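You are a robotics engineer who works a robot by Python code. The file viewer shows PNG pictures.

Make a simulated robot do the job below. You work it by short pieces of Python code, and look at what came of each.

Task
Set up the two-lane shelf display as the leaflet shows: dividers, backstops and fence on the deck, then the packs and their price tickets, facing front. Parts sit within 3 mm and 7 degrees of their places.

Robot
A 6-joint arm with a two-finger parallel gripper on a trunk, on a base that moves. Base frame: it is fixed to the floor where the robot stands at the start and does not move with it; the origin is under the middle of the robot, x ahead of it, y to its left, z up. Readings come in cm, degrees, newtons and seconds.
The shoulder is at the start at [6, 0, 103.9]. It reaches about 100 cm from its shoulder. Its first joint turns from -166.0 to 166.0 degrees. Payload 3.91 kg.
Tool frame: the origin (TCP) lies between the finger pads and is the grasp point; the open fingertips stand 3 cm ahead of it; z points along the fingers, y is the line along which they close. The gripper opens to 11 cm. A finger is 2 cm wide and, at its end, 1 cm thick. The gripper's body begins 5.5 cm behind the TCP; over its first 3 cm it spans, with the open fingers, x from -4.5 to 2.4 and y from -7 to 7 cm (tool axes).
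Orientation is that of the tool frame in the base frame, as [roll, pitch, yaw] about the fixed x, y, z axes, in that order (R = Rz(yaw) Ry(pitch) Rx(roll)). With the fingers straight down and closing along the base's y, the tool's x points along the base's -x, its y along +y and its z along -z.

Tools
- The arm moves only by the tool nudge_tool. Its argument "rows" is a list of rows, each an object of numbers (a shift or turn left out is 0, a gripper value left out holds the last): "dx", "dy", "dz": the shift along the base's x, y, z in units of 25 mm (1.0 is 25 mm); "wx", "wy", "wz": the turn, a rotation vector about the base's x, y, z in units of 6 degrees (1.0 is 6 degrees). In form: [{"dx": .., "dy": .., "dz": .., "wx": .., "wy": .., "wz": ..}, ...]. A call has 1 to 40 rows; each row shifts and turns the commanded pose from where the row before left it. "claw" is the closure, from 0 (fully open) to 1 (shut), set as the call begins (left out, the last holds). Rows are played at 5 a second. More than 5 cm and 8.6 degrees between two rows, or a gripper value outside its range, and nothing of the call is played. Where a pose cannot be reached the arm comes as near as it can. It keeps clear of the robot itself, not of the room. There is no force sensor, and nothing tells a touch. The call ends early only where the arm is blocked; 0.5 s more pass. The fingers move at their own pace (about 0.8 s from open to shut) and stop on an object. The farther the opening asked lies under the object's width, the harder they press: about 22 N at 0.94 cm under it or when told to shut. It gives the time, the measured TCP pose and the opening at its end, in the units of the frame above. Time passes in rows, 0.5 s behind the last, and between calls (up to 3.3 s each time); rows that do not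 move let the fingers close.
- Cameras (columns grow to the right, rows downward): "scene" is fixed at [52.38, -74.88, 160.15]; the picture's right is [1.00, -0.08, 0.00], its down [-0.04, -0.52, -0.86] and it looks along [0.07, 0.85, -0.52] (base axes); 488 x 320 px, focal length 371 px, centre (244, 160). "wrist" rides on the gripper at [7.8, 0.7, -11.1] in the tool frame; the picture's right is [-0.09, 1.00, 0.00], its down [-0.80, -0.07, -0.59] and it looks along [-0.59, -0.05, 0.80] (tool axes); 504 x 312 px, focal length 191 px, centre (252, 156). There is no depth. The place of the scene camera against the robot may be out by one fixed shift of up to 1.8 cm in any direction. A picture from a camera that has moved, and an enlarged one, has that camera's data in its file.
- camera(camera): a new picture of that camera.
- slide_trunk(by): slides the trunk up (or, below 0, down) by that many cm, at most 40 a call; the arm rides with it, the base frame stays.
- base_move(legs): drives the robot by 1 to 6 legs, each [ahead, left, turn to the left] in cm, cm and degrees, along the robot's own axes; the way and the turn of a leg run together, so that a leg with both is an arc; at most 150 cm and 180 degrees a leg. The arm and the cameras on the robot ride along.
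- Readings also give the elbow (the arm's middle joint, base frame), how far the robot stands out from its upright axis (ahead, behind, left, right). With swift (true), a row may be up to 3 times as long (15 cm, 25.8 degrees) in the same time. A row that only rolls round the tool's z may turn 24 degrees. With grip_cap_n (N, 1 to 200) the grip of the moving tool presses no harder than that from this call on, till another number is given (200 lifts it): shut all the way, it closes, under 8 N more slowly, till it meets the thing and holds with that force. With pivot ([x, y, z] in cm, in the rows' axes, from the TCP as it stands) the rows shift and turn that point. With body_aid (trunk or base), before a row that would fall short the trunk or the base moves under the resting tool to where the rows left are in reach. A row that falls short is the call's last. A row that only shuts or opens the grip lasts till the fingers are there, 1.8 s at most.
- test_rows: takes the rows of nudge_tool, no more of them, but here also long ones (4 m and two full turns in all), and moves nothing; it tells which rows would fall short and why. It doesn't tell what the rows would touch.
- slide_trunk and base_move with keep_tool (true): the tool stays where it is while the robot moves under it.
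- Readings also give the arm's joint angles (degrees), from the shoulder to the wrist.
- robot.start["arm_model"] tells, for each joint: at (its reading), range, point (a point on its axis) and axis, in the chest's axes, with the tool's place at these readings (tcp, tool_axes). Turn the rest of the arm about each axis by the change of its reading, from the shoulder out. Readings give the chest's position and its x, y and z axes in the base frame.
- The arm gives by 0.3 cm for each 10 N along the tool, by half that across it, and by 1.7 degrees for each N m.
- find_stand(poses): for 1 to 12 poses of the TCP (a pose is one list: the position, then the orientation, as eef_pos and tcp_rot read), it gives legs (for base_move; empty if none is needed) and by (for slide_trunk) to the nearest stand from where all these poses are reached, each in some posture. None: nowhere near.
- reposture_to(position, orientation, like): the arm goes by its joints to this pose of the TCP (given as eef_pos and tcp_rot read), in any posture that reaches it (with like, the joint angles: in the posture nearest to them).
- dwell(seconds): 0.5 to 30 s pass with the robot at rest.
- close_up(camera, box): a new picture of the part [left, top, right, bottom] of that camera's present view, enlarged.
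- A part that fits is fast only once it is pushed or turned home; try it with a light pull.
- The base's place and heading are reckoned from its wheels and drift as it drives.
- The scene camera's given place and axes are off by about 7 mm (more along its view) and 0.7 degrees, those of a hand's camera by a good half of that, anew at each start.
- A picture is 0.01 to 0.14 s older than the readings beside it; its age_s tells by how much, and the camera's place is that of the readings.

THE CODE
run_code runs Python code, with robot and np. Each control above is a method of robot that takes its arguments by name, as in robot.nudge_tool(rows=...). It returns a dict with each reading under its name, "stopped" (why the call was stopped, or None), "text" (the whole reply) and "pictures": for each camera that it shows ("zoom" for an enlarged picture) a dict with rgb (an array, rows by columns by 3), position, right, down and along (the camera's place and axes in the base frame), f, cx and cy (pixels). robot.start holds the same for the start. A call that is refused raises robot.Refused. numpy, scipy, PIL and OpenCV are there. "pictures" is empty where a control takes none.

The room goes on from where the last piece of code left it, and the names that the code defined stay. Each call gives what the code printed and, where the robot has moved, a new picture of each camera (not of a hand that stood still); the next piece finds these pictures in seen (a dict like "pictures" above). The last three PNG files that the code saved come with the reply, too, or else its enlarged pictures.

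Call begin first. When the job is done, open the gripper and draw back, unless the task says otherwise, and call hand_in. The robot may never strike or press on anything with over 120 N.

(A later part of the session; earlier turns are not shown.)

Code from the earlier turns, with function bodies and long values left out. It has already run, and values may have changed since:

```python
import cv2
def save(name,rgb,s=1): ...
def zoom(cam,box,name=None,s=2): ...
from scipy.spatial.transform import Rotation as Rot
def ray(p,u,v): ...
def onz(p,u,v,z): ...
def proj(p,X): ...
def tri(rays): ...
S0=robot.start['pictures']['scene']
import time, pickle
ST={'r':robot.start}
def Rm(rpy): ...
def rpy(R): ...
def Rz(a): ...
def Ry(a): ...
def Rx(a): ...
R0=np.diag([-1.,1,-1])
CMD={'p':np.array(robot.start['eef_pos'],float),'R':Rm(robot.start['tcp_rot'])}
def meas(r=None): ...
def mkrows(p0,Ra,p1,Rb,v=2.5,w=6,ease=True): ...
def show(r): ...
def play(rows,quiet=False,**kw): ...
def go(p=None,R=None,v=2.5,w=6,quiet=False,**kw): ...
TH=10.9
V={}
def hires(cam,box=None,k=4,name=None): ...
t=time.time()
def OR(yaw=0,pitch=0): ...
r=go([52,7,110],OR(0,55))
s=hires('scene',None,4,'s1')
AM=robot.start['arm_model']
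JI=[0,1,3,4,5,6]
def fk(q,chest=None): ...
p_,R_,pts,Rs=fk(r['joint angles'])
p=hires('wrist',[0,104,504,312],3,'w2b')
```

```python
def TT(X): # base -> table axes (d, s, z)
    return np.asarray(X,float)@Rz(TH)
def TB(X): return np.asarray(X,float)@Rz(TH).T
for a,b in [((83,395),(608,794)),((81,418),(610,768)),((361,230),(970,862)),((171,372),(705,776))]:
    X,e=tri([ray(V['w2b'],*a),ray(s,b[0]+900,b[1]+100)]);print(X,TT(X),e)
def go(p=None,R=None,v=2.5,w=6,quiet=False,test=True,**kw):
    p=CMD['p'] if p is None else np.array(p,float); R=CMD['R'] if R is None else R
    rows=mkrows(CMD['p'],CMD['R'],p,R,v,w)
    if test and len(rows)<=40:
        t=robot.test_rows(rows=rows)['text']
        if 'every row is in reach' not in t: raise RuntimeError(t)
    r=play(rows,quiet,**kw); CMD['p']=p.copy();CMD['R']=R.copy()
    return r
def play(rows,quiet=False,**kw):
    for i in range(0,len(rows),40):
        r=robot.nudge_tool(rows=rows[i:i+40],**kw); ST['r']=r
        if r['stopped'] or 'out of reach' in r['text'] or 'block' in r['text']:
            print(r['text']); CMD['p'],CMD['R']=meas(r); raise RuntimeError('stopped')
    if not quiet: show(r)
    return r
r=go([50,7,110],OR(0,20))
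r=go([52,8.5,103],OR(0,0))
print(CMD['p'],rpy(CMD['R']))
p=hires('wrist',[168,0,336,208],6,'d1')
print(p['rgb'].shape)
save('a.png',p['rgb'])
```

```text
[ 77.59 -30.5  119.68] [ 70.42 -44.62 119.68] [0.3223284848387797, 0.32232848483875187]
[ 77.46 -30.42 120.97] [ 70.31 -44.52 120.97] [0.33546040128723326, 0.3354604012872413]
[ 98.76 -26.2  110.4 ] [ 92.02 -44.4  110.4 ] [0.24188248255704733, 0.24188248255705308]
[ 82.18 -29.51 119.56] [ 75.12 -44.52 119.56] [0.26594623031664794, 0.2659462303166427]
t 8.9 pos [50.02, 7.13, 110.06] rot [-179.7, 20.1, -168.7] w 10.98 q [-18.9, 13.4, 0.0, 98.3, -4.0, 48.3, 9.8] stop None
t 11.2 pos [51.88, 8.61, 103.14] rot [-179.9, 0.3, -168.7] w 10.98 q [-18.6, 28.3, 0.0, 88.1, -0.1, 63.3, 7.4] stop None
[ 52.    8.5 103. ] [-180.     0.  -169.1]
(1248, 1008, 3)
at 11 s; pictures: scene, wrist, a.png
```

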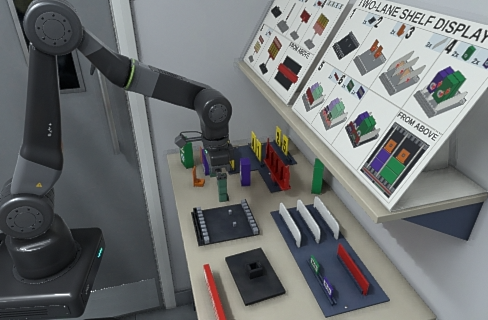

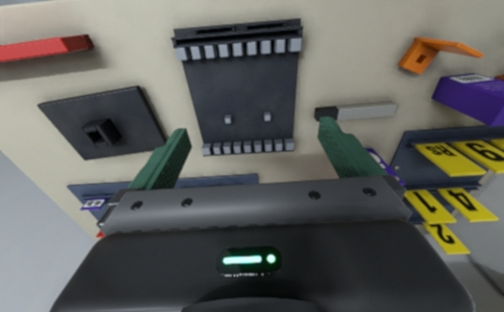

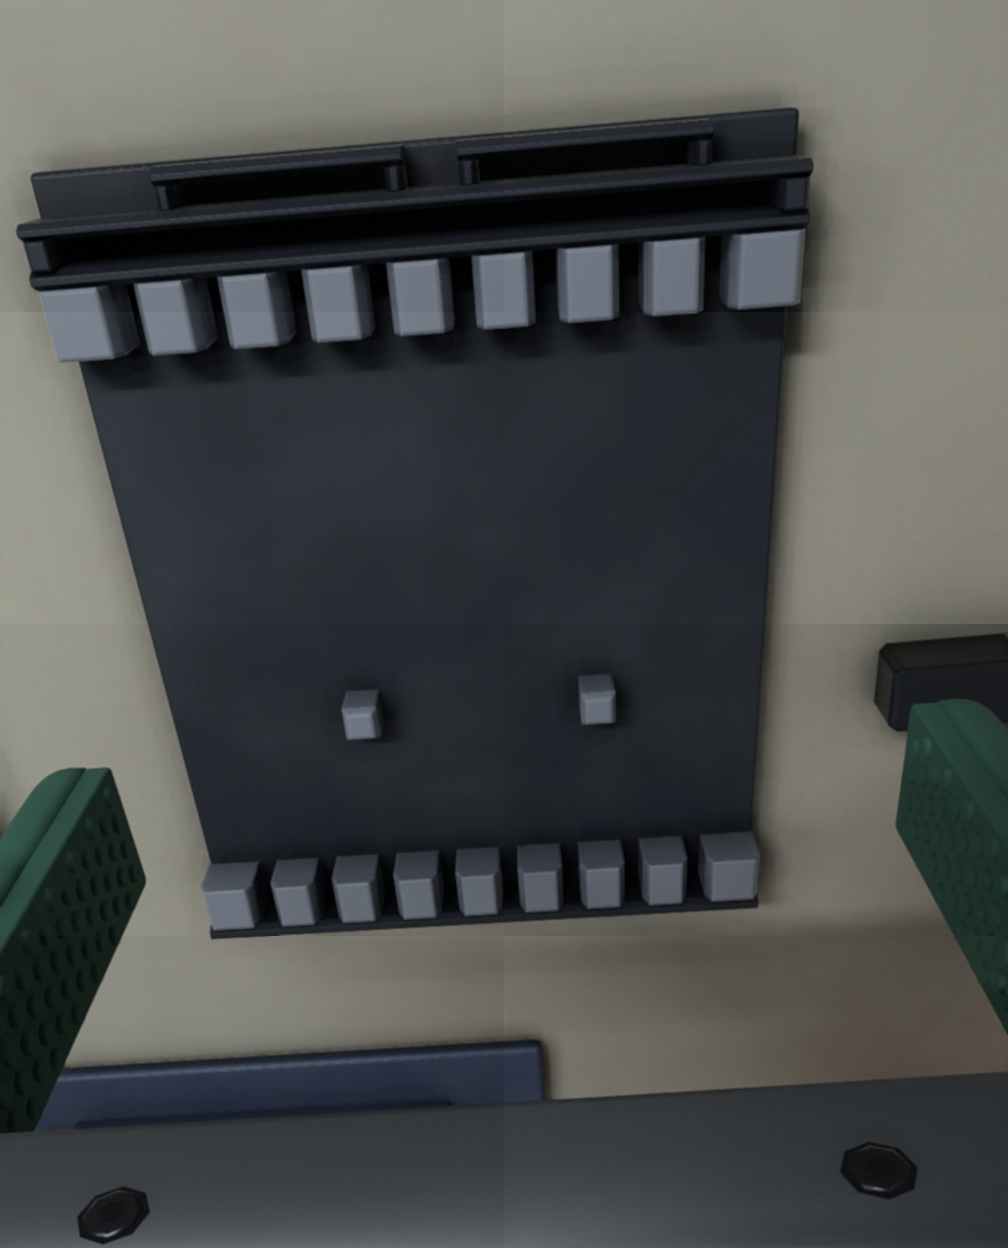

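```python
DC=np.array([54,8.7,88.5])
r=go(DC+TB([0,-1,15]),OR(90,0),w=8)
p=hires('wrist',[126,0,378,208],4,'d2');save('a.png',p['rgb'])
r=go(DC+TB([0,0,15]),OR(160,0),w=8)
p=hires('wrist',[126,0,378,208],4,'d3');save('b.png',p['rgb'])
r=go(DC+TB([0,0,15]),OR(0,0),w=8)
r=go(DC+TB([0,1,15]),OR(-90,0),w=8)
p=hires('wrist',[126,0,378,208],4,'d4');save('c.png',p['rgb'])
```

```text
t 14.5 pos [54.11, 7.76, 103.56] rot [180.0, 0.0, -78.9] w 10.98 q [-16.9, 30.4, 0.0, 83.9, 0.0, 65.6, -84.2] stop None
t 16.9 pos [53.96, 8.78, 103.52] rot [179.9, 0.4, -9.1] w 10.98 q [-18.0, 30.6, 0.0, 83.6, 0.1, 66.0, -153.0] stop None
t 21.8 pos [53.95, 8.77, 103.65] rot [-179.7, -0.1, -168.9] w 10.98 q [-18.1, 30.4, 0.0, 83.9, -0.3, 65.8, 7.2] stop None
t 25.0 pos [53.76, 9.76, 103.64] rot [-179.7, 0.2, 100.8] w 10.98 q [-19.3, 30.5, 0.0, 83.7, -0.2, 66.0, 98.5] stop None
at 25 s; pictures: scene, wrist, a.png, b.png, c.png
```

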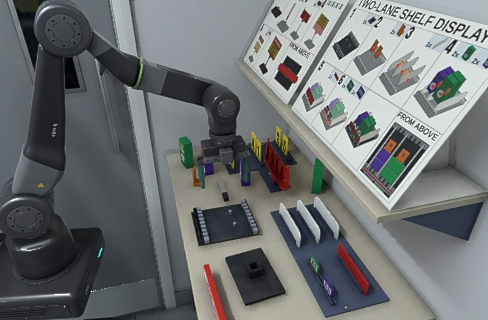

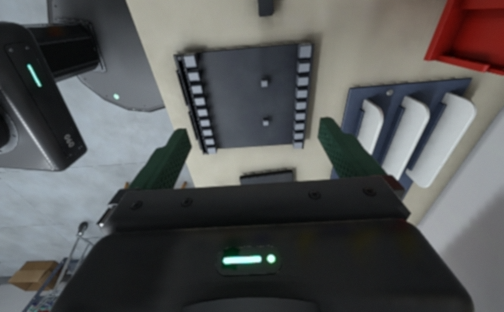

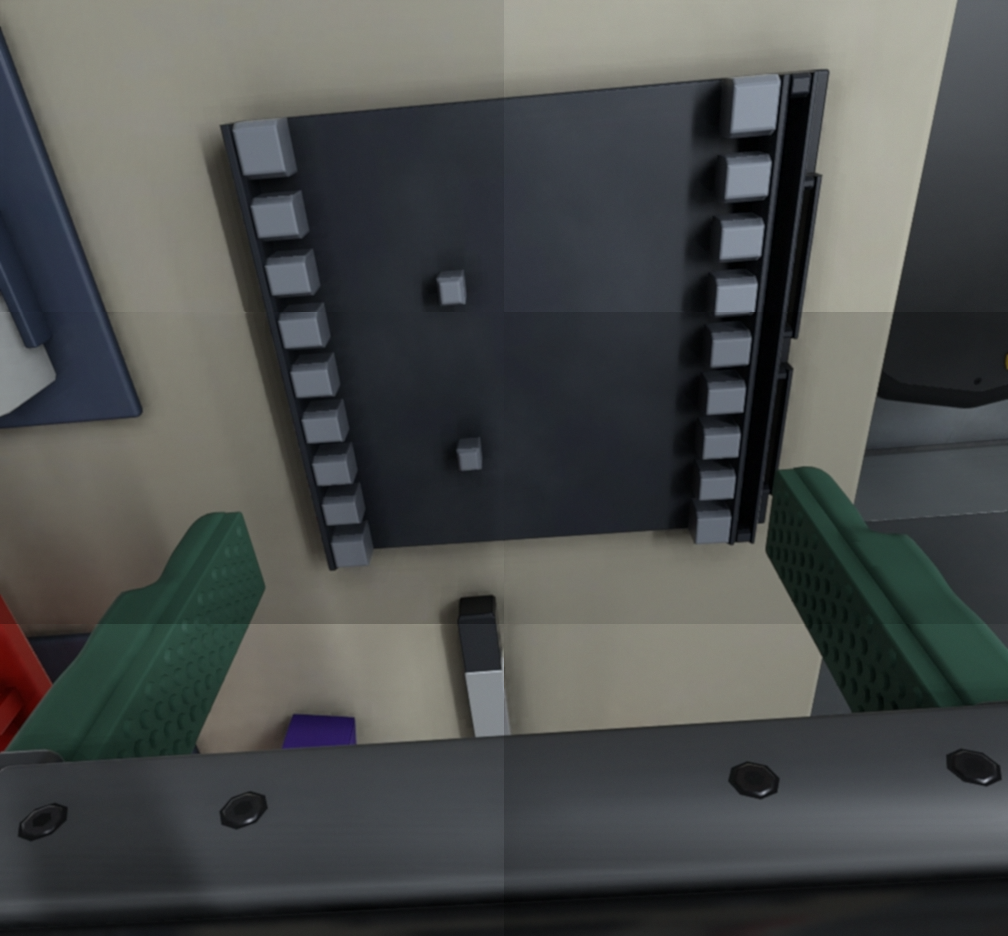

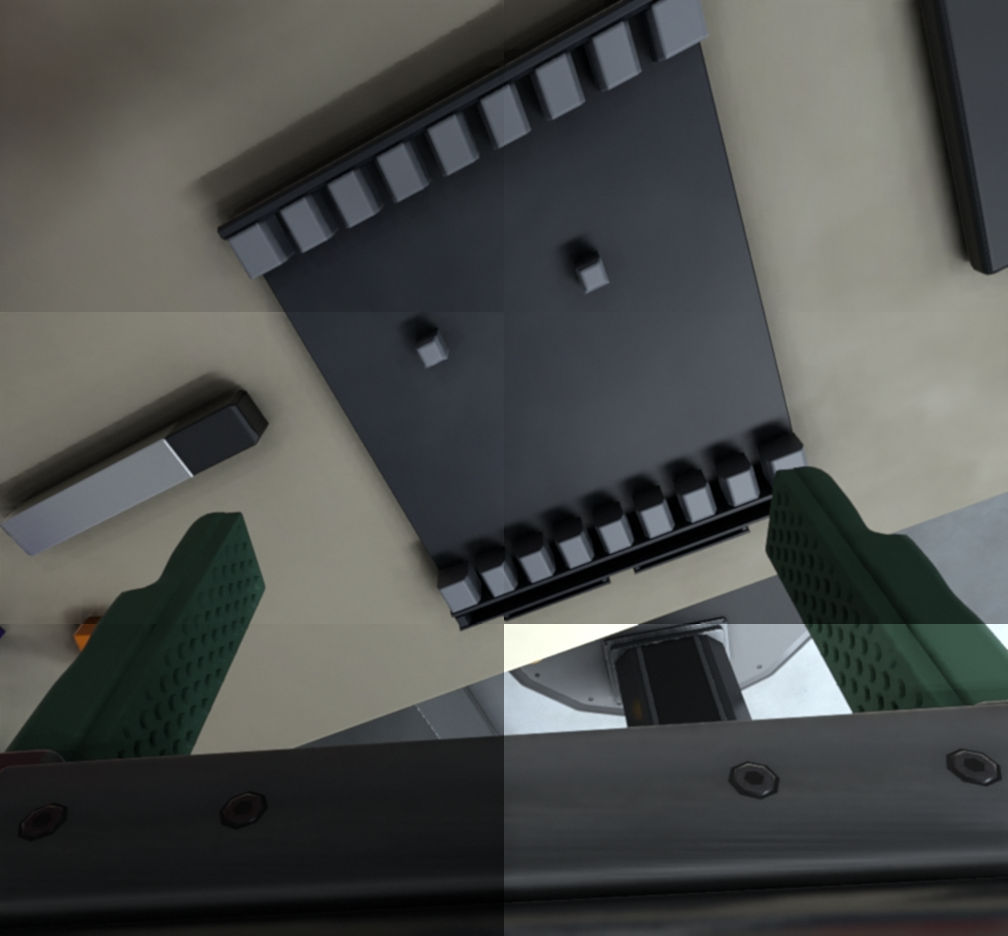

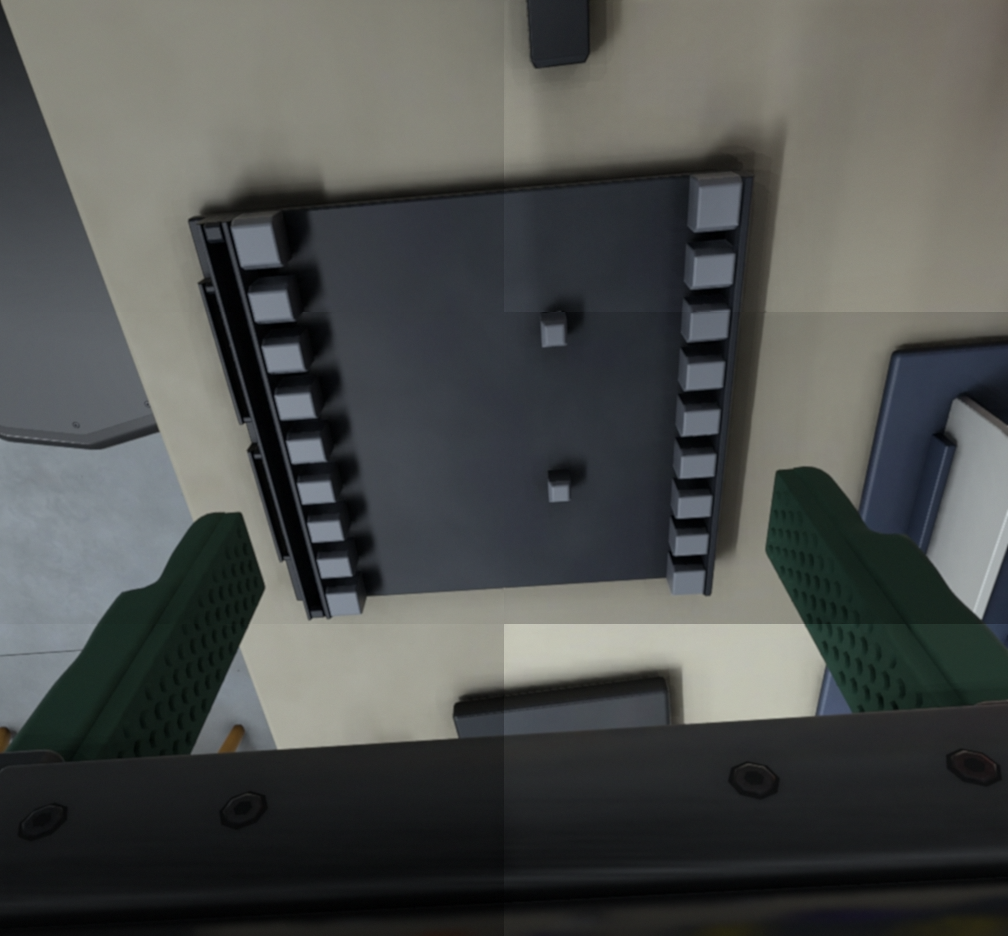

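```python
from scipy.optimize import least_squares
OBS={
'd1':dict(PG=(361,726),PP=(597,710),FR=(33,175),FL=(797,109),BR=(211,938),BL=(758,906),WR=(17,228),WL=(812,158)),
'd2':dict(PG=(451,290),PP=(469,457),FR=(828,70),BR=(221,126),BL=(329,570),WL=(755,544)),
'd3':dict(PG=(594,276),PP=(433,354),BL=(218,231),WL=(460,631)),
'd4':dict(PP=(553,334),PG=(559,492),FL=(188,220),BL=(753,177),BR=(711,596),WR=(309,620)),
'w1':dict(PG=(990,425),PP=(1095,419),FR=(866,212),FL=(1180,190),BR=(915,517),BL=(1168,503)),
}
def camR(p): 
    M=np.stack([p['right'],p['down'],p['along']],1);u,_,vt=np.linalg.svd(M);return u@vt
for n,p in V.items():
    if p['cam']=='wrist': print(n,p['tR'].T@(p['position']-p['tp']),Rot.from_matrix(p['tR'].T@camR(p)).as_rotvec(degrees=True))
HE=np.zeros(6); SE=np.zeros(6)
def corr(p,he=None,dv=None):
    he=(HE if p['cam']=='wrist' else SE) if he is None else he
    if dv is None: dv=p.get('dv',np.zeros(6))
    Rc=camR(p); o=p['position']+Rc@he[:3]; Rc=Rc@Rot.from_rotvec(he[3:],degrees=True).as_matrix()
    if p['cam']=='wrist':
        D=Rot.from_rotvec(dv[3:],degrees=True).as_matrix(); o=p['tp']+D@(o-p['tp'])+dv[:3]; Rc=D@Rc
    return dict(position=o,right=Rc[:,0],down=Rc[:,1],along=Rc[:,2],f=p['f'],cx=p['cx'],cy=p['cy'],rgb=p['rgb'])
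def BA(OBS,sp=0.06,sr=0.12,spx=1.5,verbose=True):
    global HE,SE
    names=sorted({k for o in OBS.values() for k in o if sum(k in oo for oo in OBS.values())>1}); views=list(OBS)
    X0=np.array([tri([ray(corr(V[v]),*OBS[v][k]) for v in views if k in OBS[v]])[0] for k in names])
    def res(x,det=False):
        he=x[:6];se=x[6:12];dv=x[12:12+6*len(views)].reshape(-1,6);X=x[12+6*len(views):].reshape(-1,3)
        out=[he/np.array([.4]*3+[.4]*3),se/np.array([1.2]*3+[.7]*3),(dv/np.array([sp]*3+[sr]*3)).ravel()];D={}
        for i,v in enumerate(views):
            c=corr(V[v],he if V[v]['cam']=='wrist' else se,dv[i]);ks=[k for k in OBS[v] if k in names]
            e=proj(c,X[[names.index(k) for k in ks]])-np.array([OBS[v][k] for k in ks]);out.append(e.ravel()/spx);D[v]=dict(zip(ks,e))
        return D if det else np.concatenate(out)
    sol=least_squares(res,np.r_[HE,SE,np.zeros(6*len(views)),X0.ravel()],loss='soft_l1',f_scale=2)
    x=sol.x;HE=x[:6].copy();SE=x[6:12].copy();dv=x[12:12+6*len(views)].reshape(-1,6);X=x[12+6*len(views):].reshape(-1,3)
    cov=np.sqrt(np.diag(np.linalg.inv(sol.jac.T@sol.jac)))
    print('HE',HE,'+-',cov[:6],'SE',SE,'cost',sol.cost)
    for i,v in enumerate(views):
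        V[v]['dv']=dv[i].copy()
        if verbose: print(v,dv[i],{k:tuple(np.round(e,1).tolist()) for k,e in res(x,True)[v].items() if np.abs(e).max()>1.5})
    return dict(zip(names,X))
P=BA(OBS)
for k,X in P.items(): print(k,X,TT(X))
```

```text
w1 [  7.7    0.69 -11.26] [-27.61 -30.16  91.56]
w2 [  7.8    0.74 -11.1 ] [-27.5  -30.1   91.56]
w2b [  7.8    0.74 -11.1 ] [-27.5  -30.1   91.56]
d1 [  7.75   0.6  -11.16] [-27.64 -30.15  91.55]
d2 [  7.84   0.64 -11.12] [-27.58 -30.1   91.58]
d3 [  7.87   0.54 -11.16] [-27.56 -29.99  91.47]
d4 [  7.81   0.71 -11.14] [-27.57 -30.21  91.48]
HE [-0.02 -0.21 -0.17  0.23 -0.06  0.06] +- [0.11 0.27 0.34 0.23 0.23 0.32] SE [-0. -0. -0.  0. -0.  0.] cost 8.924281428258876
d1 [-0.05 -0.03 -0.02 -0.02  0.05 -0.06] {}
d2 [ 0.02  0.05  0.02  0.04 -0.03  0.04] {'PP': (-0.1, 2.1)}
d3 [-0.   -0.03 -0.   -0.03  0.01  0.03] {}
d4 [ 0.01  0.01 -0.01  0.02 -0.02 -0.02] {}
w1 [ 0.02  0.    0.01 -0.   -0.02  0.  ] {}
BL [60.08 15.92 89.91] [62.01  4.27 89.91]
BR [62.55  1.84 90.  ] [ 61.77 -10.02  90.  ]
FL [43.55 12.94 88.44] [45.21  4.47 88.44]
FR [46.05 -1.09 88.34] [45.02 -9.78 88.34]
PG [56.13  5.51 89.64] [56.16 -5.2  89.64]
PP [55.13 10.96 89.65] [56.21  0.34 89.65]
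WL [44.22 13.12 89.81] [45.91  4.52 89.81]
WR [46.78 -0.99 89.87] [45.75 -9.82 89.87]
at 25 s; pictures: none, as the robot has not moved
```

```python
HEp=np.array([7.8,0.74,-11.1]); HER=V['w2']['tR'].T@camR(V['w2'])
def toolcam(p):
    # corrected camera in tool frame
    o=HEp+HER@HE[:3];Rc=HER@Rot.from_rotvec(HE[3:],degrees=True).as_matrix()
    return dict(position=o,right=Rc[:,0],down=Rc[:,1],along=Rc[:,2],f=p['f'],cx=p['cx'],cy=p['cy'],rgb=p['rgb'])
c=toolcam(V['d1'])
def onplane(c,u,v,P0,n):
    o,d=ray(c,u,v);n=np.array(n,float);return o+d*((np.array(P0)-o)@n)/(d@n)
for (u,v),y in [((109,769),-5.5),((145,881),-5.5),((912,706),5.5),((897,828),5.5)]:
    print(onplane(c,u,v,[0,y,0],[0,1,0]),onz(c,u,v,3))
def settle(t=0.5):
    r=robot.dwell(seconds=t);ST['r']=r;return r
r=settle();show(r);print(r['pictures'].keys())
print(meas()[1].T@(V['d4']['position']-meas()[0]))
r=go(DC+TB([0,0,15]),OR(0,0),w=8)
r=go(DC+TB([-6,0,11]),OR(0,28),w=8);show(settle())
p=hires('wrist',[126,0,378,156],4,'d5');save('a.png',p['rgb'])
r=go(DC+TB([-3,0,14]),OR(0,-25),w=8);show(settle())
p=hires('wrist',[126,52,378,208],4,'d6');save('b.png',p['rgb'])
p=hires('scene',[180,190,261.33,243.33],6,'s2');save('c.png',p['rgb'],2)
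```

```text
[ 0.98 -5.5   3.32] [ 1.13 -5.36  3.  ]
[-0.9  -5.5   3.29] [-0.72 -5.37  3.  ]
[1.15 5.5  2.88] [1.09 5.54 3.  ]
[-0.71  5.5   2.85] [-0.8   5.55  3.  ]
t 25.5 pos [53.77, 9.76, 103.63] rot [-179.7, 0.2, 100.8] w 10.98 q [-19.3, 30.5, 0.0, 83.7, -0.2, 66.1, 98.4] stop None
dict_keys([])
[  7.81   0.7  -11.15]
t 28.7 pos [54.01, 8.84, 103.58] rot [-179.7, -0.2, -168.6] w 10.98 q [-18.2, 30.5, 0.0, 83.8, -0.2, 65.8, 6.9] stop None
t 30.4 pos [48.02, 7.61, 99.6] rot [-179.6, 28.2, -169.0] w 10.98 q [-21.0, 19.9, 0.0, 117.1, -18.9, 15.9, 27.0] stop None
t 30.9 pos [48.02, 7.59, 99.59] rot [-179.6, 28.2, -169.0] w 10.98 q [-21.0, 20.0, 0.0, 117.1, -18.9, 15.9, 27.0] stop None
t 33.7 pos [51.0, 8.38, 102.52] rot [-179.7, -24.8, -168.9] w 10.98 q [-17.5, 38.7, 0.0, 75.0, 2.5, 90.9, 5.9] stop None
t 34.2 pos [51.0, 8.38, 102.52] rot [-179.7, -24.8, -168.9] w 10.98 q [-17.5, 38.7, 0.0, 75.0, 2.5, 90.9, 5.9] stop None
at 34 s; pictures: scene, wrist, a.png, b.png, c.png
```

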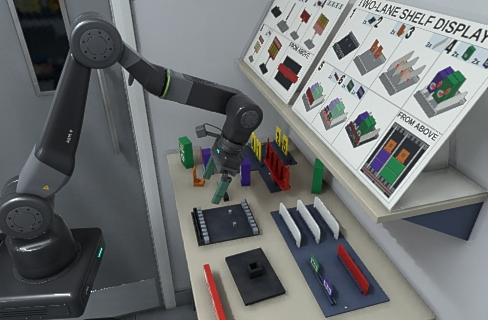

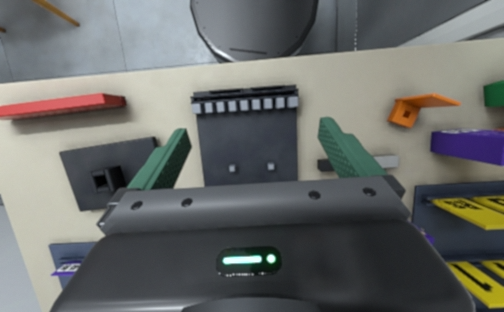

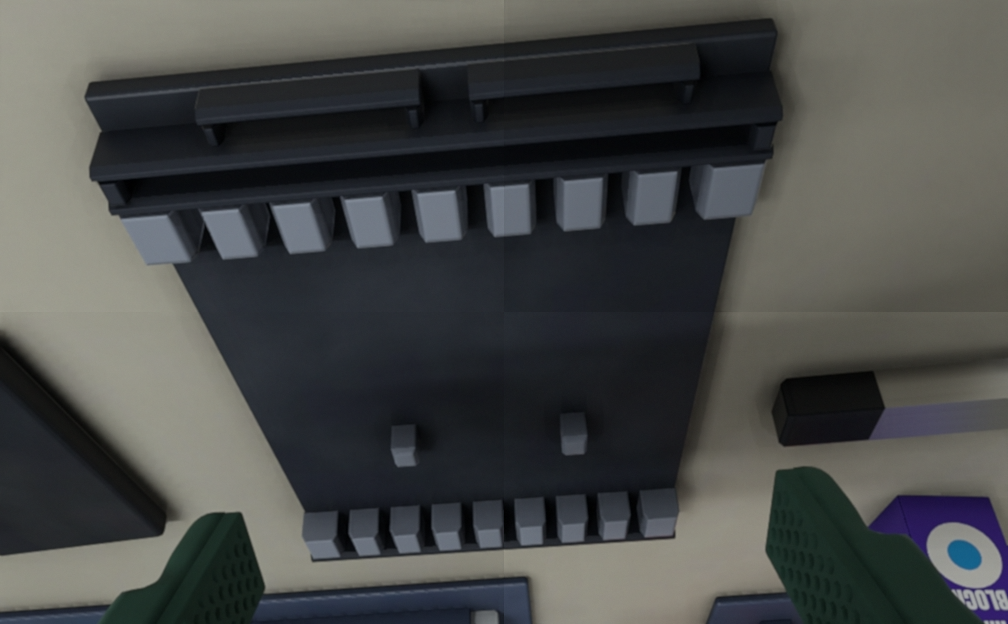

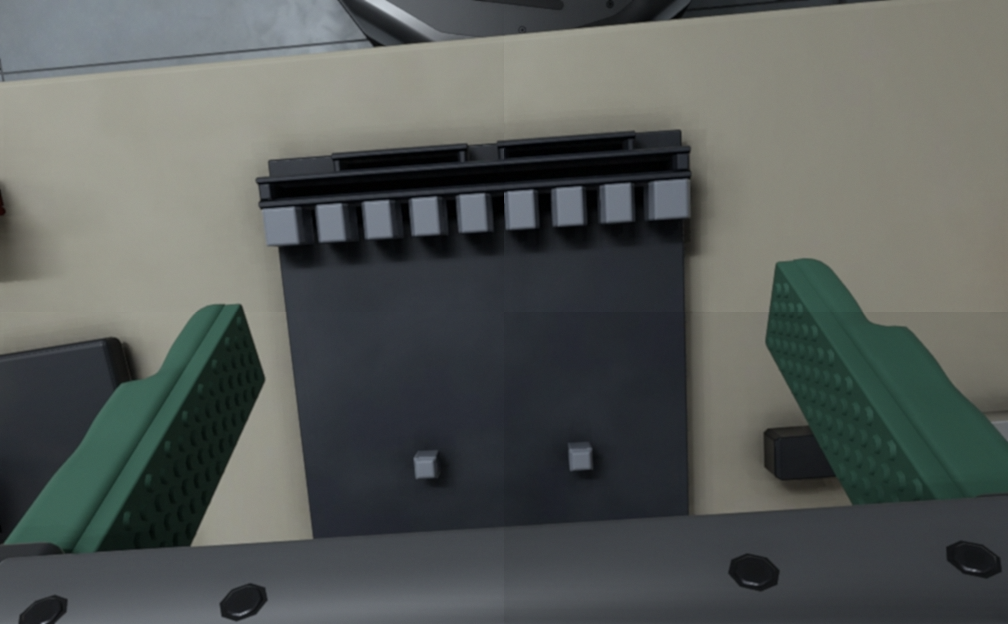

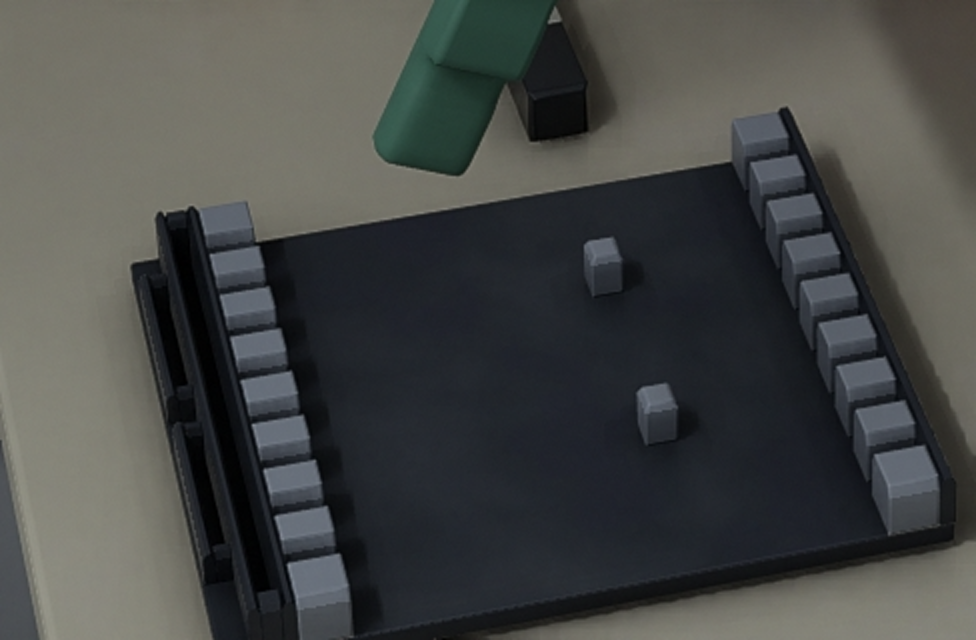

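```python
OBS['d5']=dict(PG=(404,457),PP=(574,445),FR=(86,98),FL=(777,34),BR=(311,561),BL=(675,537),WR=(91,179),WL=(781,118))
OBS['d6']=dict(PG=(426,466),PP=(580,459),FR=(269,160),FL=(681,130),WR=(256,178),WL=(690,146))
OBS['s2']={k:(u/2,v/2) for k,(u,v) in dict(PG=(657,392),PP=(603,246),FL=(132,264),BL=(789,107),BR=(955,478),WL=(157,213)).items()}
for n,p in V.items():
    if p['cam']=='wrist':
        p['tR']=camR(p)@HER.T; p['tp']=p['position']-p['tR']@HEp
def toolcam(p,he=None):
    he=HE if he is None else he
    o=HEp+HER@he[:3];Rc=HER@Rot.from_rotvec(he[3:],degrees=True).as_matrix()
    return dict(position=o,right=Rc[:,0],down=Rc[:,1],along=Rc[:,2],f=p['f'],cx=p['cx'],cy=p['cy'],rgb=p['rgb'])
FT=[((109,769),(1,-1)),((145,881),(-1,-1)),((912,706),(1,1)),((897,828),(-1,1))]
def BA(OBS,sp=0.05,sr=0.1,spx=1.3,verbose=True):
    global HE,SE
    names=sorted({k for o in OBS.values() for k in o if sum(k in oo for oo in OBS.values())>1}); views=list(OBS)
    X0=np.array([tri([ray(corr(V[v]),*OBS[v][k]) for v in views if k in OBS[v]])[0] for k in names])
    def res(x,det=False):
        he=x[:6];se=x[6:12];dv=x[15:15+6*len(views)].reshape(-1,6);X=x[15+6*len(views):].reshape(-1,3);ft=x[12:15]
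        out=[he/np.array([.4]*3+[.4]*3),se/np.array([1.2]*3+[.7]*3),(dv/np.array([sp]*3+[sr]*3)).ravel(),(ft-[.95,5.49,2.95])/[.1,.06,.1]];D={}
        c=toolcam(V['d1'],he)
        e=np.array([proj(c,ft*[a,b,1])-uv for uv,(a,b) in FT]);out.append(e.ravel()/3);D['ft']=e
        for i,v in enumerate(views):
            c=corr(V[v],he if V[v]['cam']=='wrist' else se,dv[i]);ks=[k for k in OBS[v] if k in names]
            e=proj(c,X[[names.index(k) for k in ks]])-np.array([OBS[v][k] for k in ks]);out.append(e.ravel()/spx);D[v]=dict(zip(ks,e))
        return D if det else np.concatenate(out)
    sol=least_squares(res,np.r_[HE,SE,.95,5.49,3,np.zeros(6*len(views)),X0.ravel()],loss='soft_l1',f_scale=2)
    x=sol.x;HE=x[:6].copy();SE=x[6:12].copy();dv=x[15:15+6*len(views)].reshape(-1,6);X=x[15+6*len(views):].reshape(-1,3)
    cov=np.sqrt(np.diag(np.linalg.inv(sol.jac.T@sol.jac)));D=res(x,True)
    print('HE',HE,'+-',cov[:6],'SE',SE,'cost',sol.cost,'ft',x[12:15],D['ft'].ravel())
    for i,v in enumerate(views):
        V[v]['dv']=dv[i].copy()
        if verbose: print(v,dv[i],{k:tuple(np.round(e,1).tolist()) for k,e in D[v].items() if np.abs(e).max()>2})
    return dict(zip(names,X))
P=BA(OBS)
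for k,X in P.items(): print(k,X,TT(X))
```

```text
HE [-0.16 -0.03 -0.4   0.22  0.19 -0.05] +- [0.05 0.07 0.13 0.15 0.14 0.15] SE [-0.01  0.63  1.33 -0.1   0.03  0.33] cost 27.519987819499452 ft [0.95 5.56 3.  ] [-0.63  1.08  0.09  2.03 -1.01  0.28 -2.07 -0.76]
d1 [-0.03 -0.   -0.07 -0.    0.09 -0.05] {'PG': (-0.4, -2.4), 'PP': (0.2, -2.0), 'WL': (0.2, 2.2)}
d2 [-0.    0.04  0.01  0.03 -0.02  0.  ] {'PP': (0.3, 2.3)}
d3 [ 0.   -0.05  0.01 -0.05  0.01  0.02] {'WL': (2.2, 0.8)}
d4 [ 0.04  0.04 -0.02  0.04 -0.04  0.  ] {}
w1 [ 0.02 -0.01 -0.   -0.03 -0.01 -0.  ] {}
d5 [-0.01 -0.    0.02  0.   -0.08  0.03] {}
d6 [-0.02 -0.01  0.04 -0.01  0.02 -0.  ] {}
s2 [ 0. -0.  0.  0.  0. -0.] {}
BL [60.07 15.96 90.16] [62.01  4.32 90.16]
BR [62.63  1.86 90.17] [ 61.85 -10.02  90.17]
FL [43.55 12.91 88.71] [45.21  4.44 88.71]
FR [46.12 -1.1  88.68] [45.08 -9.8  88.68]
PG [56.13  5.53 89.91] [56.16 -5.19 89.91]
PP [55.12 10.98 89.92] [56.2   0.36 89.92]
WL [44.26 13.04 90.22] [45.93  4.44 90.22]
WR [46.85 -0.98 90.21] [45.82 -9.82 90.21]
at 34 s; pictures: none, as the robot has not moved
```

```python
DY=10.33; DO=np.r_[((P['FL']+P['FR']+P['BL']+P['BR'])/4)[:2],0]
def D2B(X): return np.asarray(X,float)@Rz(DY).T+DO
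def B2D(X): return (np.asarray(X,float)-DO)@Rz(DY)
print(DO); 
for k,X in P.items(): print(k,B2D(X))
def planeview(c,O,ex,ey,xr,yr,s=50,gain=1.0,grid=1,gamma=1.0):
    # picture: right = ex, up = ey
    W=int((xr[1]-xr[0])*s);H=int((yr[1]-yr[0])*s)
    xs=xr[0]+(np.arange(W)+.5)/s; ys=yr[1]-(np.arange(H)+.5)/s
    X=np.array(O,float)+xs[None,:,None]*np.array(ex,float)+ys[:,None,None]*np.array(ey,float)
    uv=proj(c,X).astype(np.float32)-.5
    im=cv2.remap(c['rgb'],uv[...,0],uv[...,1],cv2.INTER_CUBIC)
    im=np.clip(255*(im/255.*gain)**gamma,0,255).astype(np.uint8)
    if grid:
        for x in np.arange(np.ceil(xr[0]/grid)*grid,xr[1],grid):
            u=int((x-xr[0])*s);cv2.line(im,(u,0),(u,8),(255,255,0),1);cv2.putText(im,'%g'%x,(u-8,20),0,.4,(255,255,0),1)
            for y in np.arange(np.ceil(yr[0]/grid)*grid,yr[1],grid):
                v=int((yr[1]-y)*s); cv2.circle(im,(u,v),1,(255,255,0),-1)
        for y in np.arange(np.ceil(yr[0]/grid)*grid,yr[1],grid):
            v=int((yr[1]-y)*s);cv2.line(im,(0,v),(8,v),(255,255,0),1);cv2.putText(im,'%g'%y,(10,v+4),0,.4,(255,255,0),1)
    return im
def deckview(n,z,ur=(-9.5,9.5),vr=(-8,8),s=55,**k):
    # right = +u (depth), up = +v (left)
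    return planeview(corr(V[n]),D2B([0,0,z]),Rz(DY)[:,0],Rz(DY)[:,1],ur,vr,s,**k)
save('a.png',deckview('d1',90.15,gamma=.6))
save('b.png',deckview('d2',90.15,gamma=.6))
lf=hires('scene',[355,115,436.33,221.66],6,'lf');save('c.png',lf['rgb'],2)
```

```text
[53.09  7.41  0.  ]
BL [ 8.4   7.16 90.16]
BR [ 8.39 -7.17 90.17]
FL [-8.4   7.12 88.71]
FR [-8.39 -7.12 88.68]
PG [ 2.65 -2.4  89.91]
PP [ 2.64  3.15 89.92]
WL [-7.68  7.13 90.22]
WR [-7.65 -7.13 90.21]
mismatch [355.0, 168.33333333333334, 436.3333333333333, 221.66666666666669] -664.8 -666.0 -49.7 -50.00000000000006 2221.8
at 34 s; pictures: a.png, b.png, c.png
```

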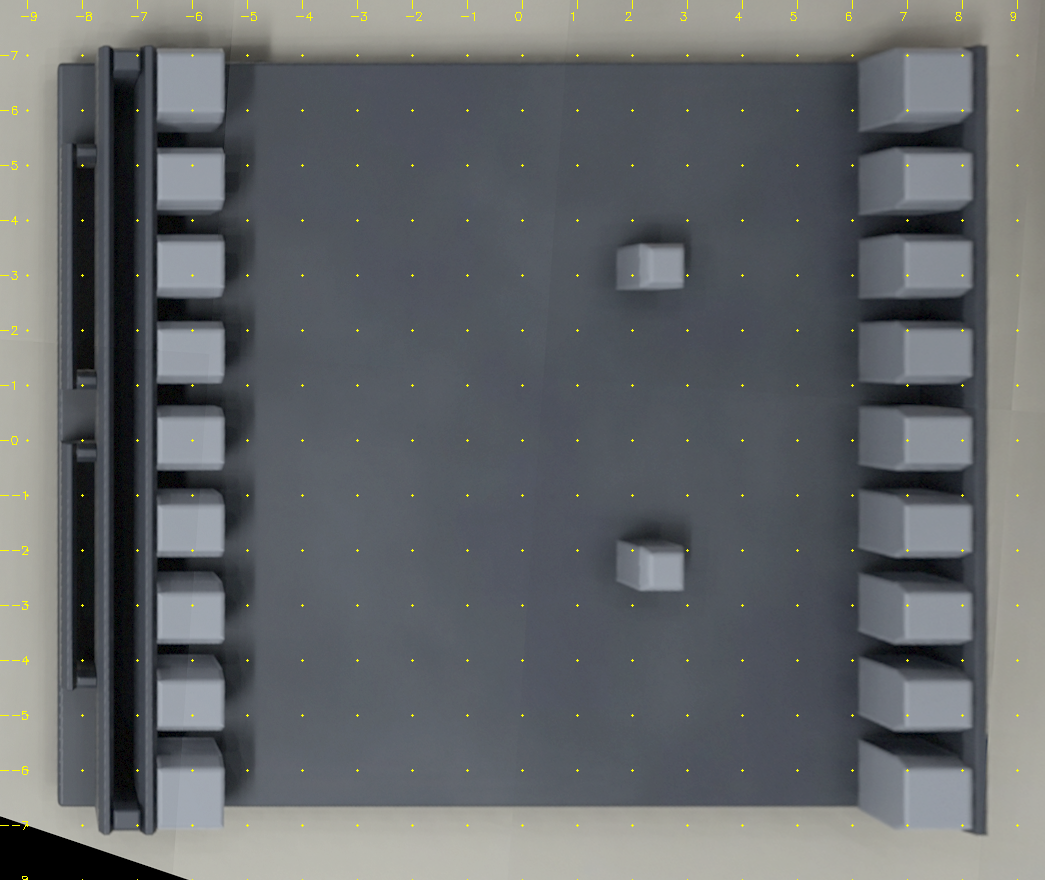

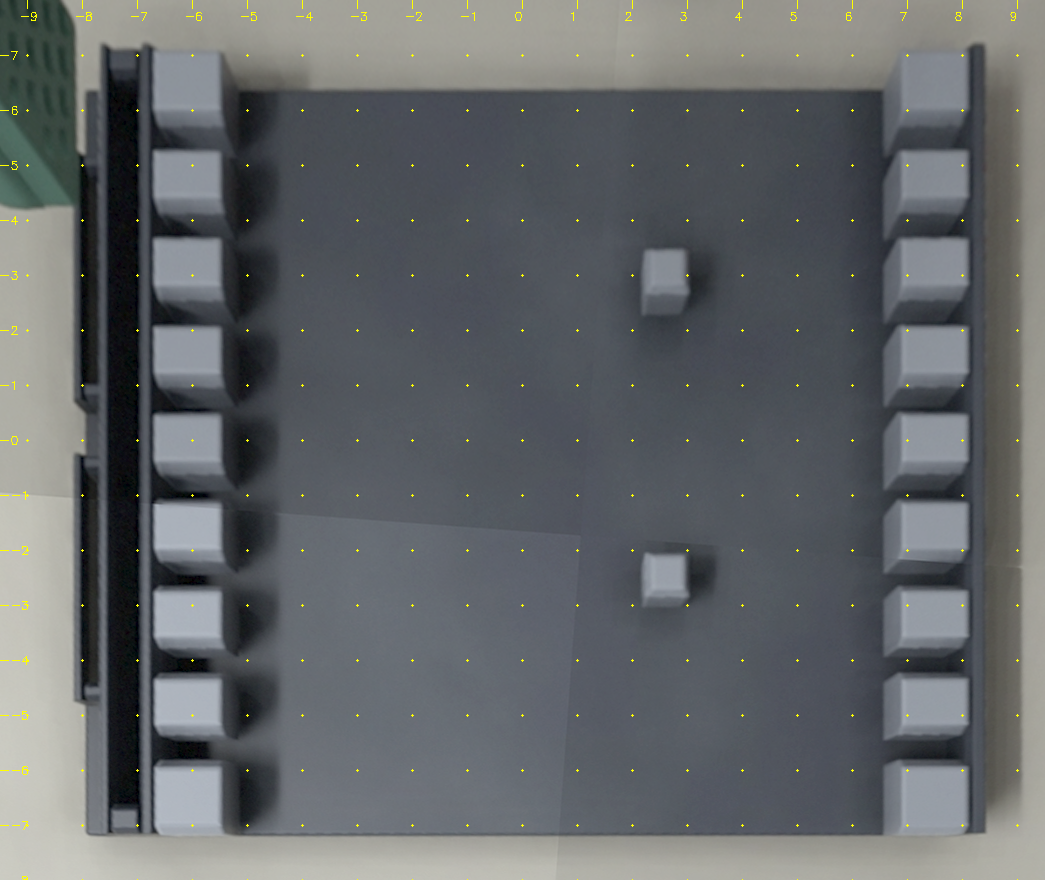

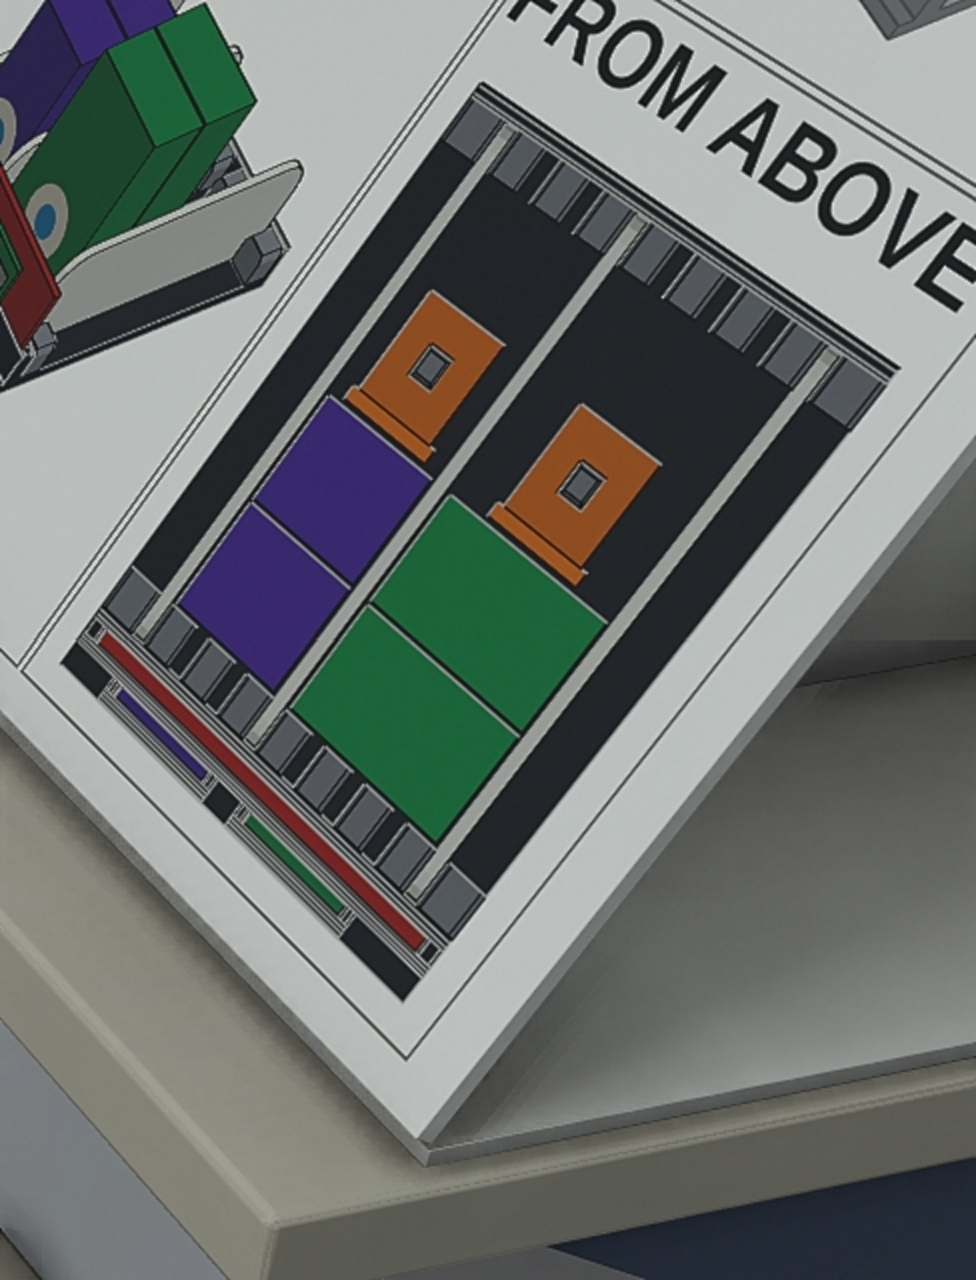

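```python
src=np.float32([(482,82),(901,370),(404,1002),(60,662)])/2
S_=55
def g(u,v): return ((u+9.5)*S_,(8-v)*S_)
dst=np.float32([g(8.4,7.15),g(8.4,-7.15),g(-8.4,-7.15),g(-8.4,7.15)])
Hh=cv2.getPerspectiveTransform(src-.5,dst-.5)
im=cv2.warpPerspective(lf['rgb'],Hh,(19*S_,16*S_),flags=cv2.INTER_CUBIC)
im=np.clip(255*(im/255.)**.7,0,255).astype(np.uint8)
for x in range(-9,10):
    cv2.putText(im,str(x),(int(g(x,0)[0])-6,15),0,.4,(255,0,0),1)
    for y in range(-7,8): cv2.circle(im,tuple(int(a) for a in g(x,y)),1,(255,255,0),-1)
for y in range(-7,8): cv2.putText(im,str(y),(3,int(g(0,y)[1])+4),0,.4,(255,0,0),1)
save('a.png',im)
r=go(DC+TB([0,0,19]),OR(0,0),w=8)
r=go([47,26,107],OR(0,0));settle()
p=hires('wrist',[126,0,504,156],4,'L1');save('b.png',p['rgb'])
```

```text
t 35.9 pos [53.86, 8.88, 107.47] rot [-179.9, 0.0, -168.8] w 10.98 q [-18.2, 27.8, 0.0, 80.7, -0.1, 71.4, 7.1] stop None
t 38.3 pos [46.99, 26.19, 107.07] rot [-179.8, 0.0, -168.8] w 10.98 q [-40.4, 28.0, 0.0, 81.3, -0.2, 70.7, 29.3] stop None
at 39 s; pictures: scene, wrist, a.png, b.png
```

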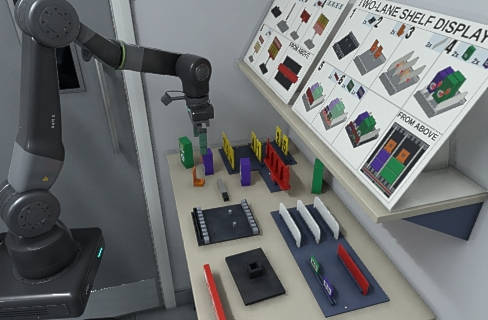

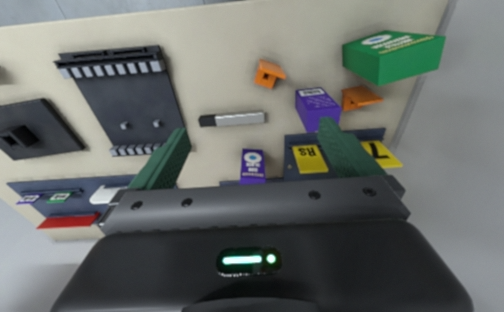

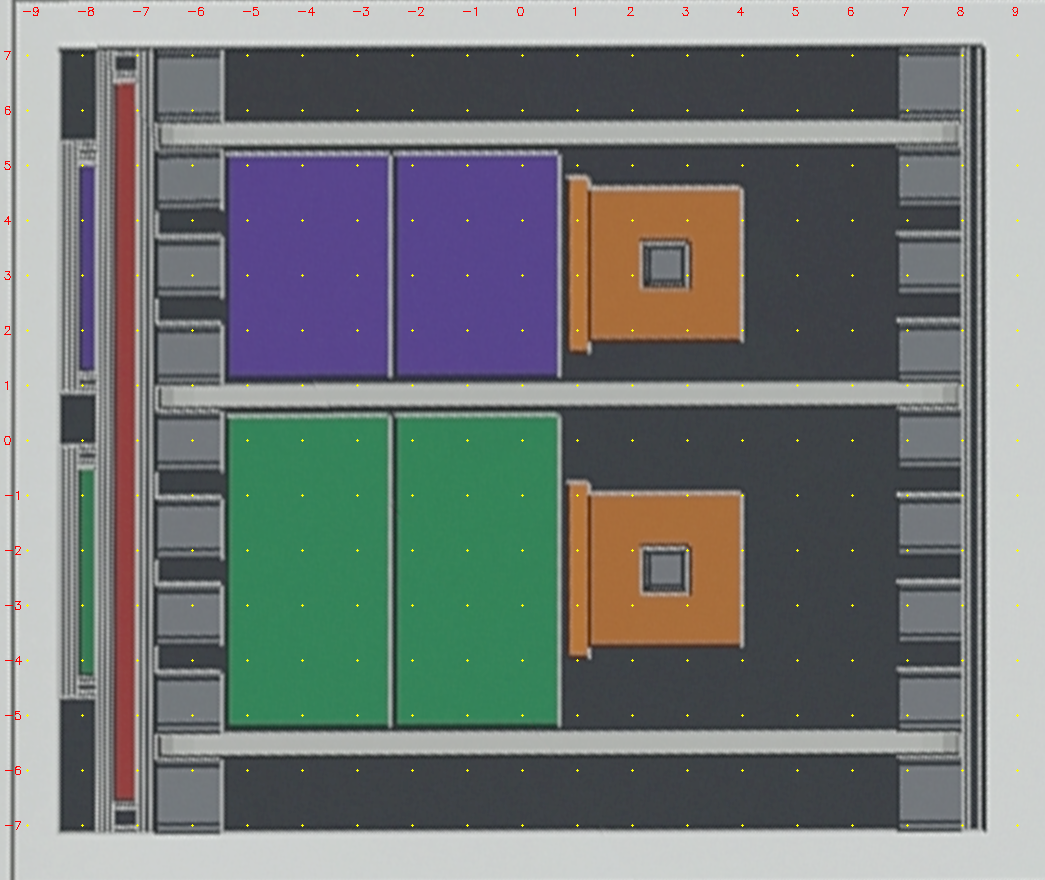

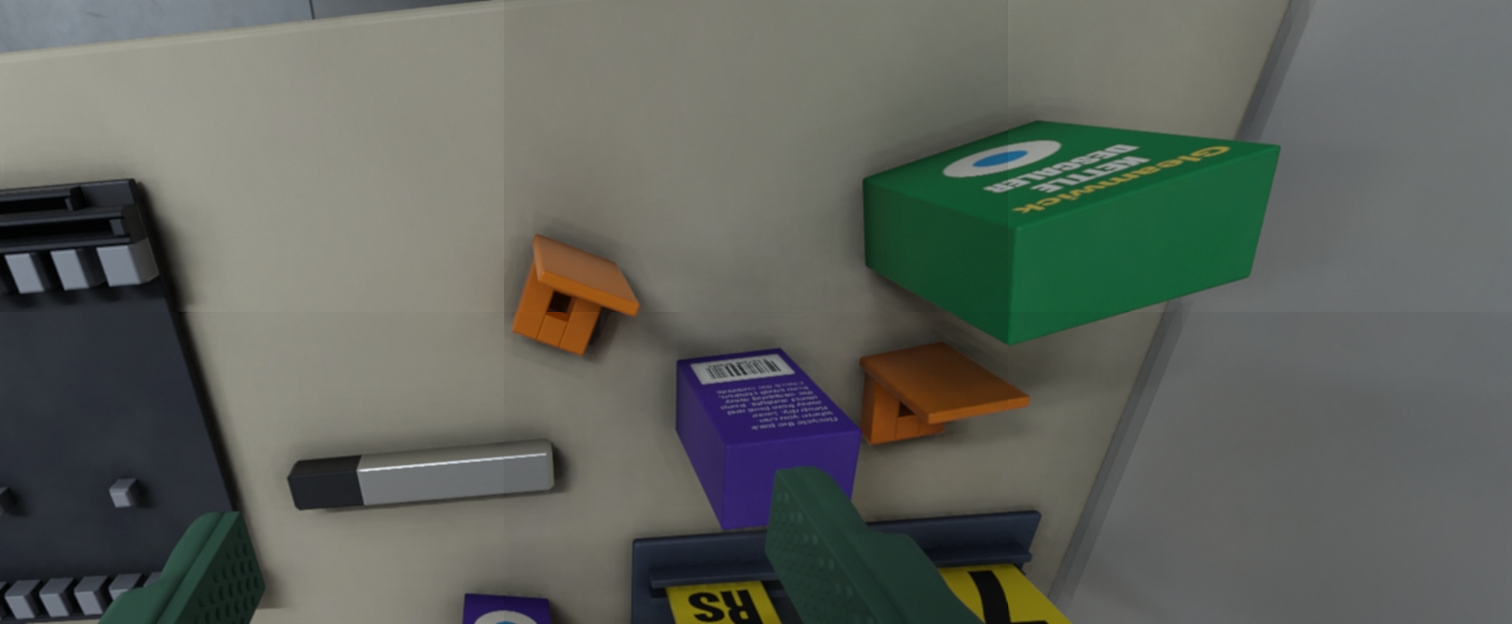

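```python
def draw(c,segs,col=(255,255,0),im=None,s=1,th=1):
    im=(cv2.resize(c['rgb'],None,fx=s,fy=s,interpolation=cv2.INTER_CUBIC) if s!=1 else c['rgb'].copy()) if im is None else im
    for a,b in segs:
        if min((np.array(a)-c['position'])@c['along'],(np.array(b)-c['position'])@c['along'])<1: continue
        u=(proj(c,np.array([a,b]))*s-.5)*16
        cv2.line(im,tuple(int(x) for x in u[0]),tuple(int(x) for x in u[1]),col,th,cv2.LINE_AA,4)
    return im
def armframes(q,chest=None):
    p,R,pts,Rs=fk(q,chest)
    W=pts[4]; a5=Rs[3]@np.array(AM['axis'][5]); a4=Rs[3]@np.array(AM['axis'][4])
    F=np.stack([a4,a5,np.cross(a4,a5)],1)   # forearm frame at the wrist centre: x along forearm, y left, z up
    return p,R,W,F,pts
def circ(C,e1,e2,r,n=24):
    t=np.linspace(0,2*np.pi,n+1);X=C+r*(np.outer(np.cos(t),e1)+np.outer(np.sin(t),e2));return list(zip(X[:-1],X[1:]))
def armover(c,q,s,chest=None):
    p,R,W,F,pts=armframes(q,chest)
    segs=[(W-10*F[:,1],W+16*F[:,1]),(W,W-38*F[:,0]),(W,p)]
    for y in (-5,0,5,10,15): segs+=circ(W+y*F[:,1],F[:,0],F[:,2],4.5)
    return draw(c,segs,s=s)
S0['cam']='scene'
im=armover(corr(S0),robot.start['joint angles'],3,robot.start['chest position']);save('a.png',im[100:960,:700])
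s=hires('scene',[40,0,284,240],4,'s3')
im=armover(corr(s),ST['r']['joint angles'],1);save('b.png',np.clip(255*(im/255.)**.7,0,255))
```

```text
at 39 s; pictures: a.png, b.png
```

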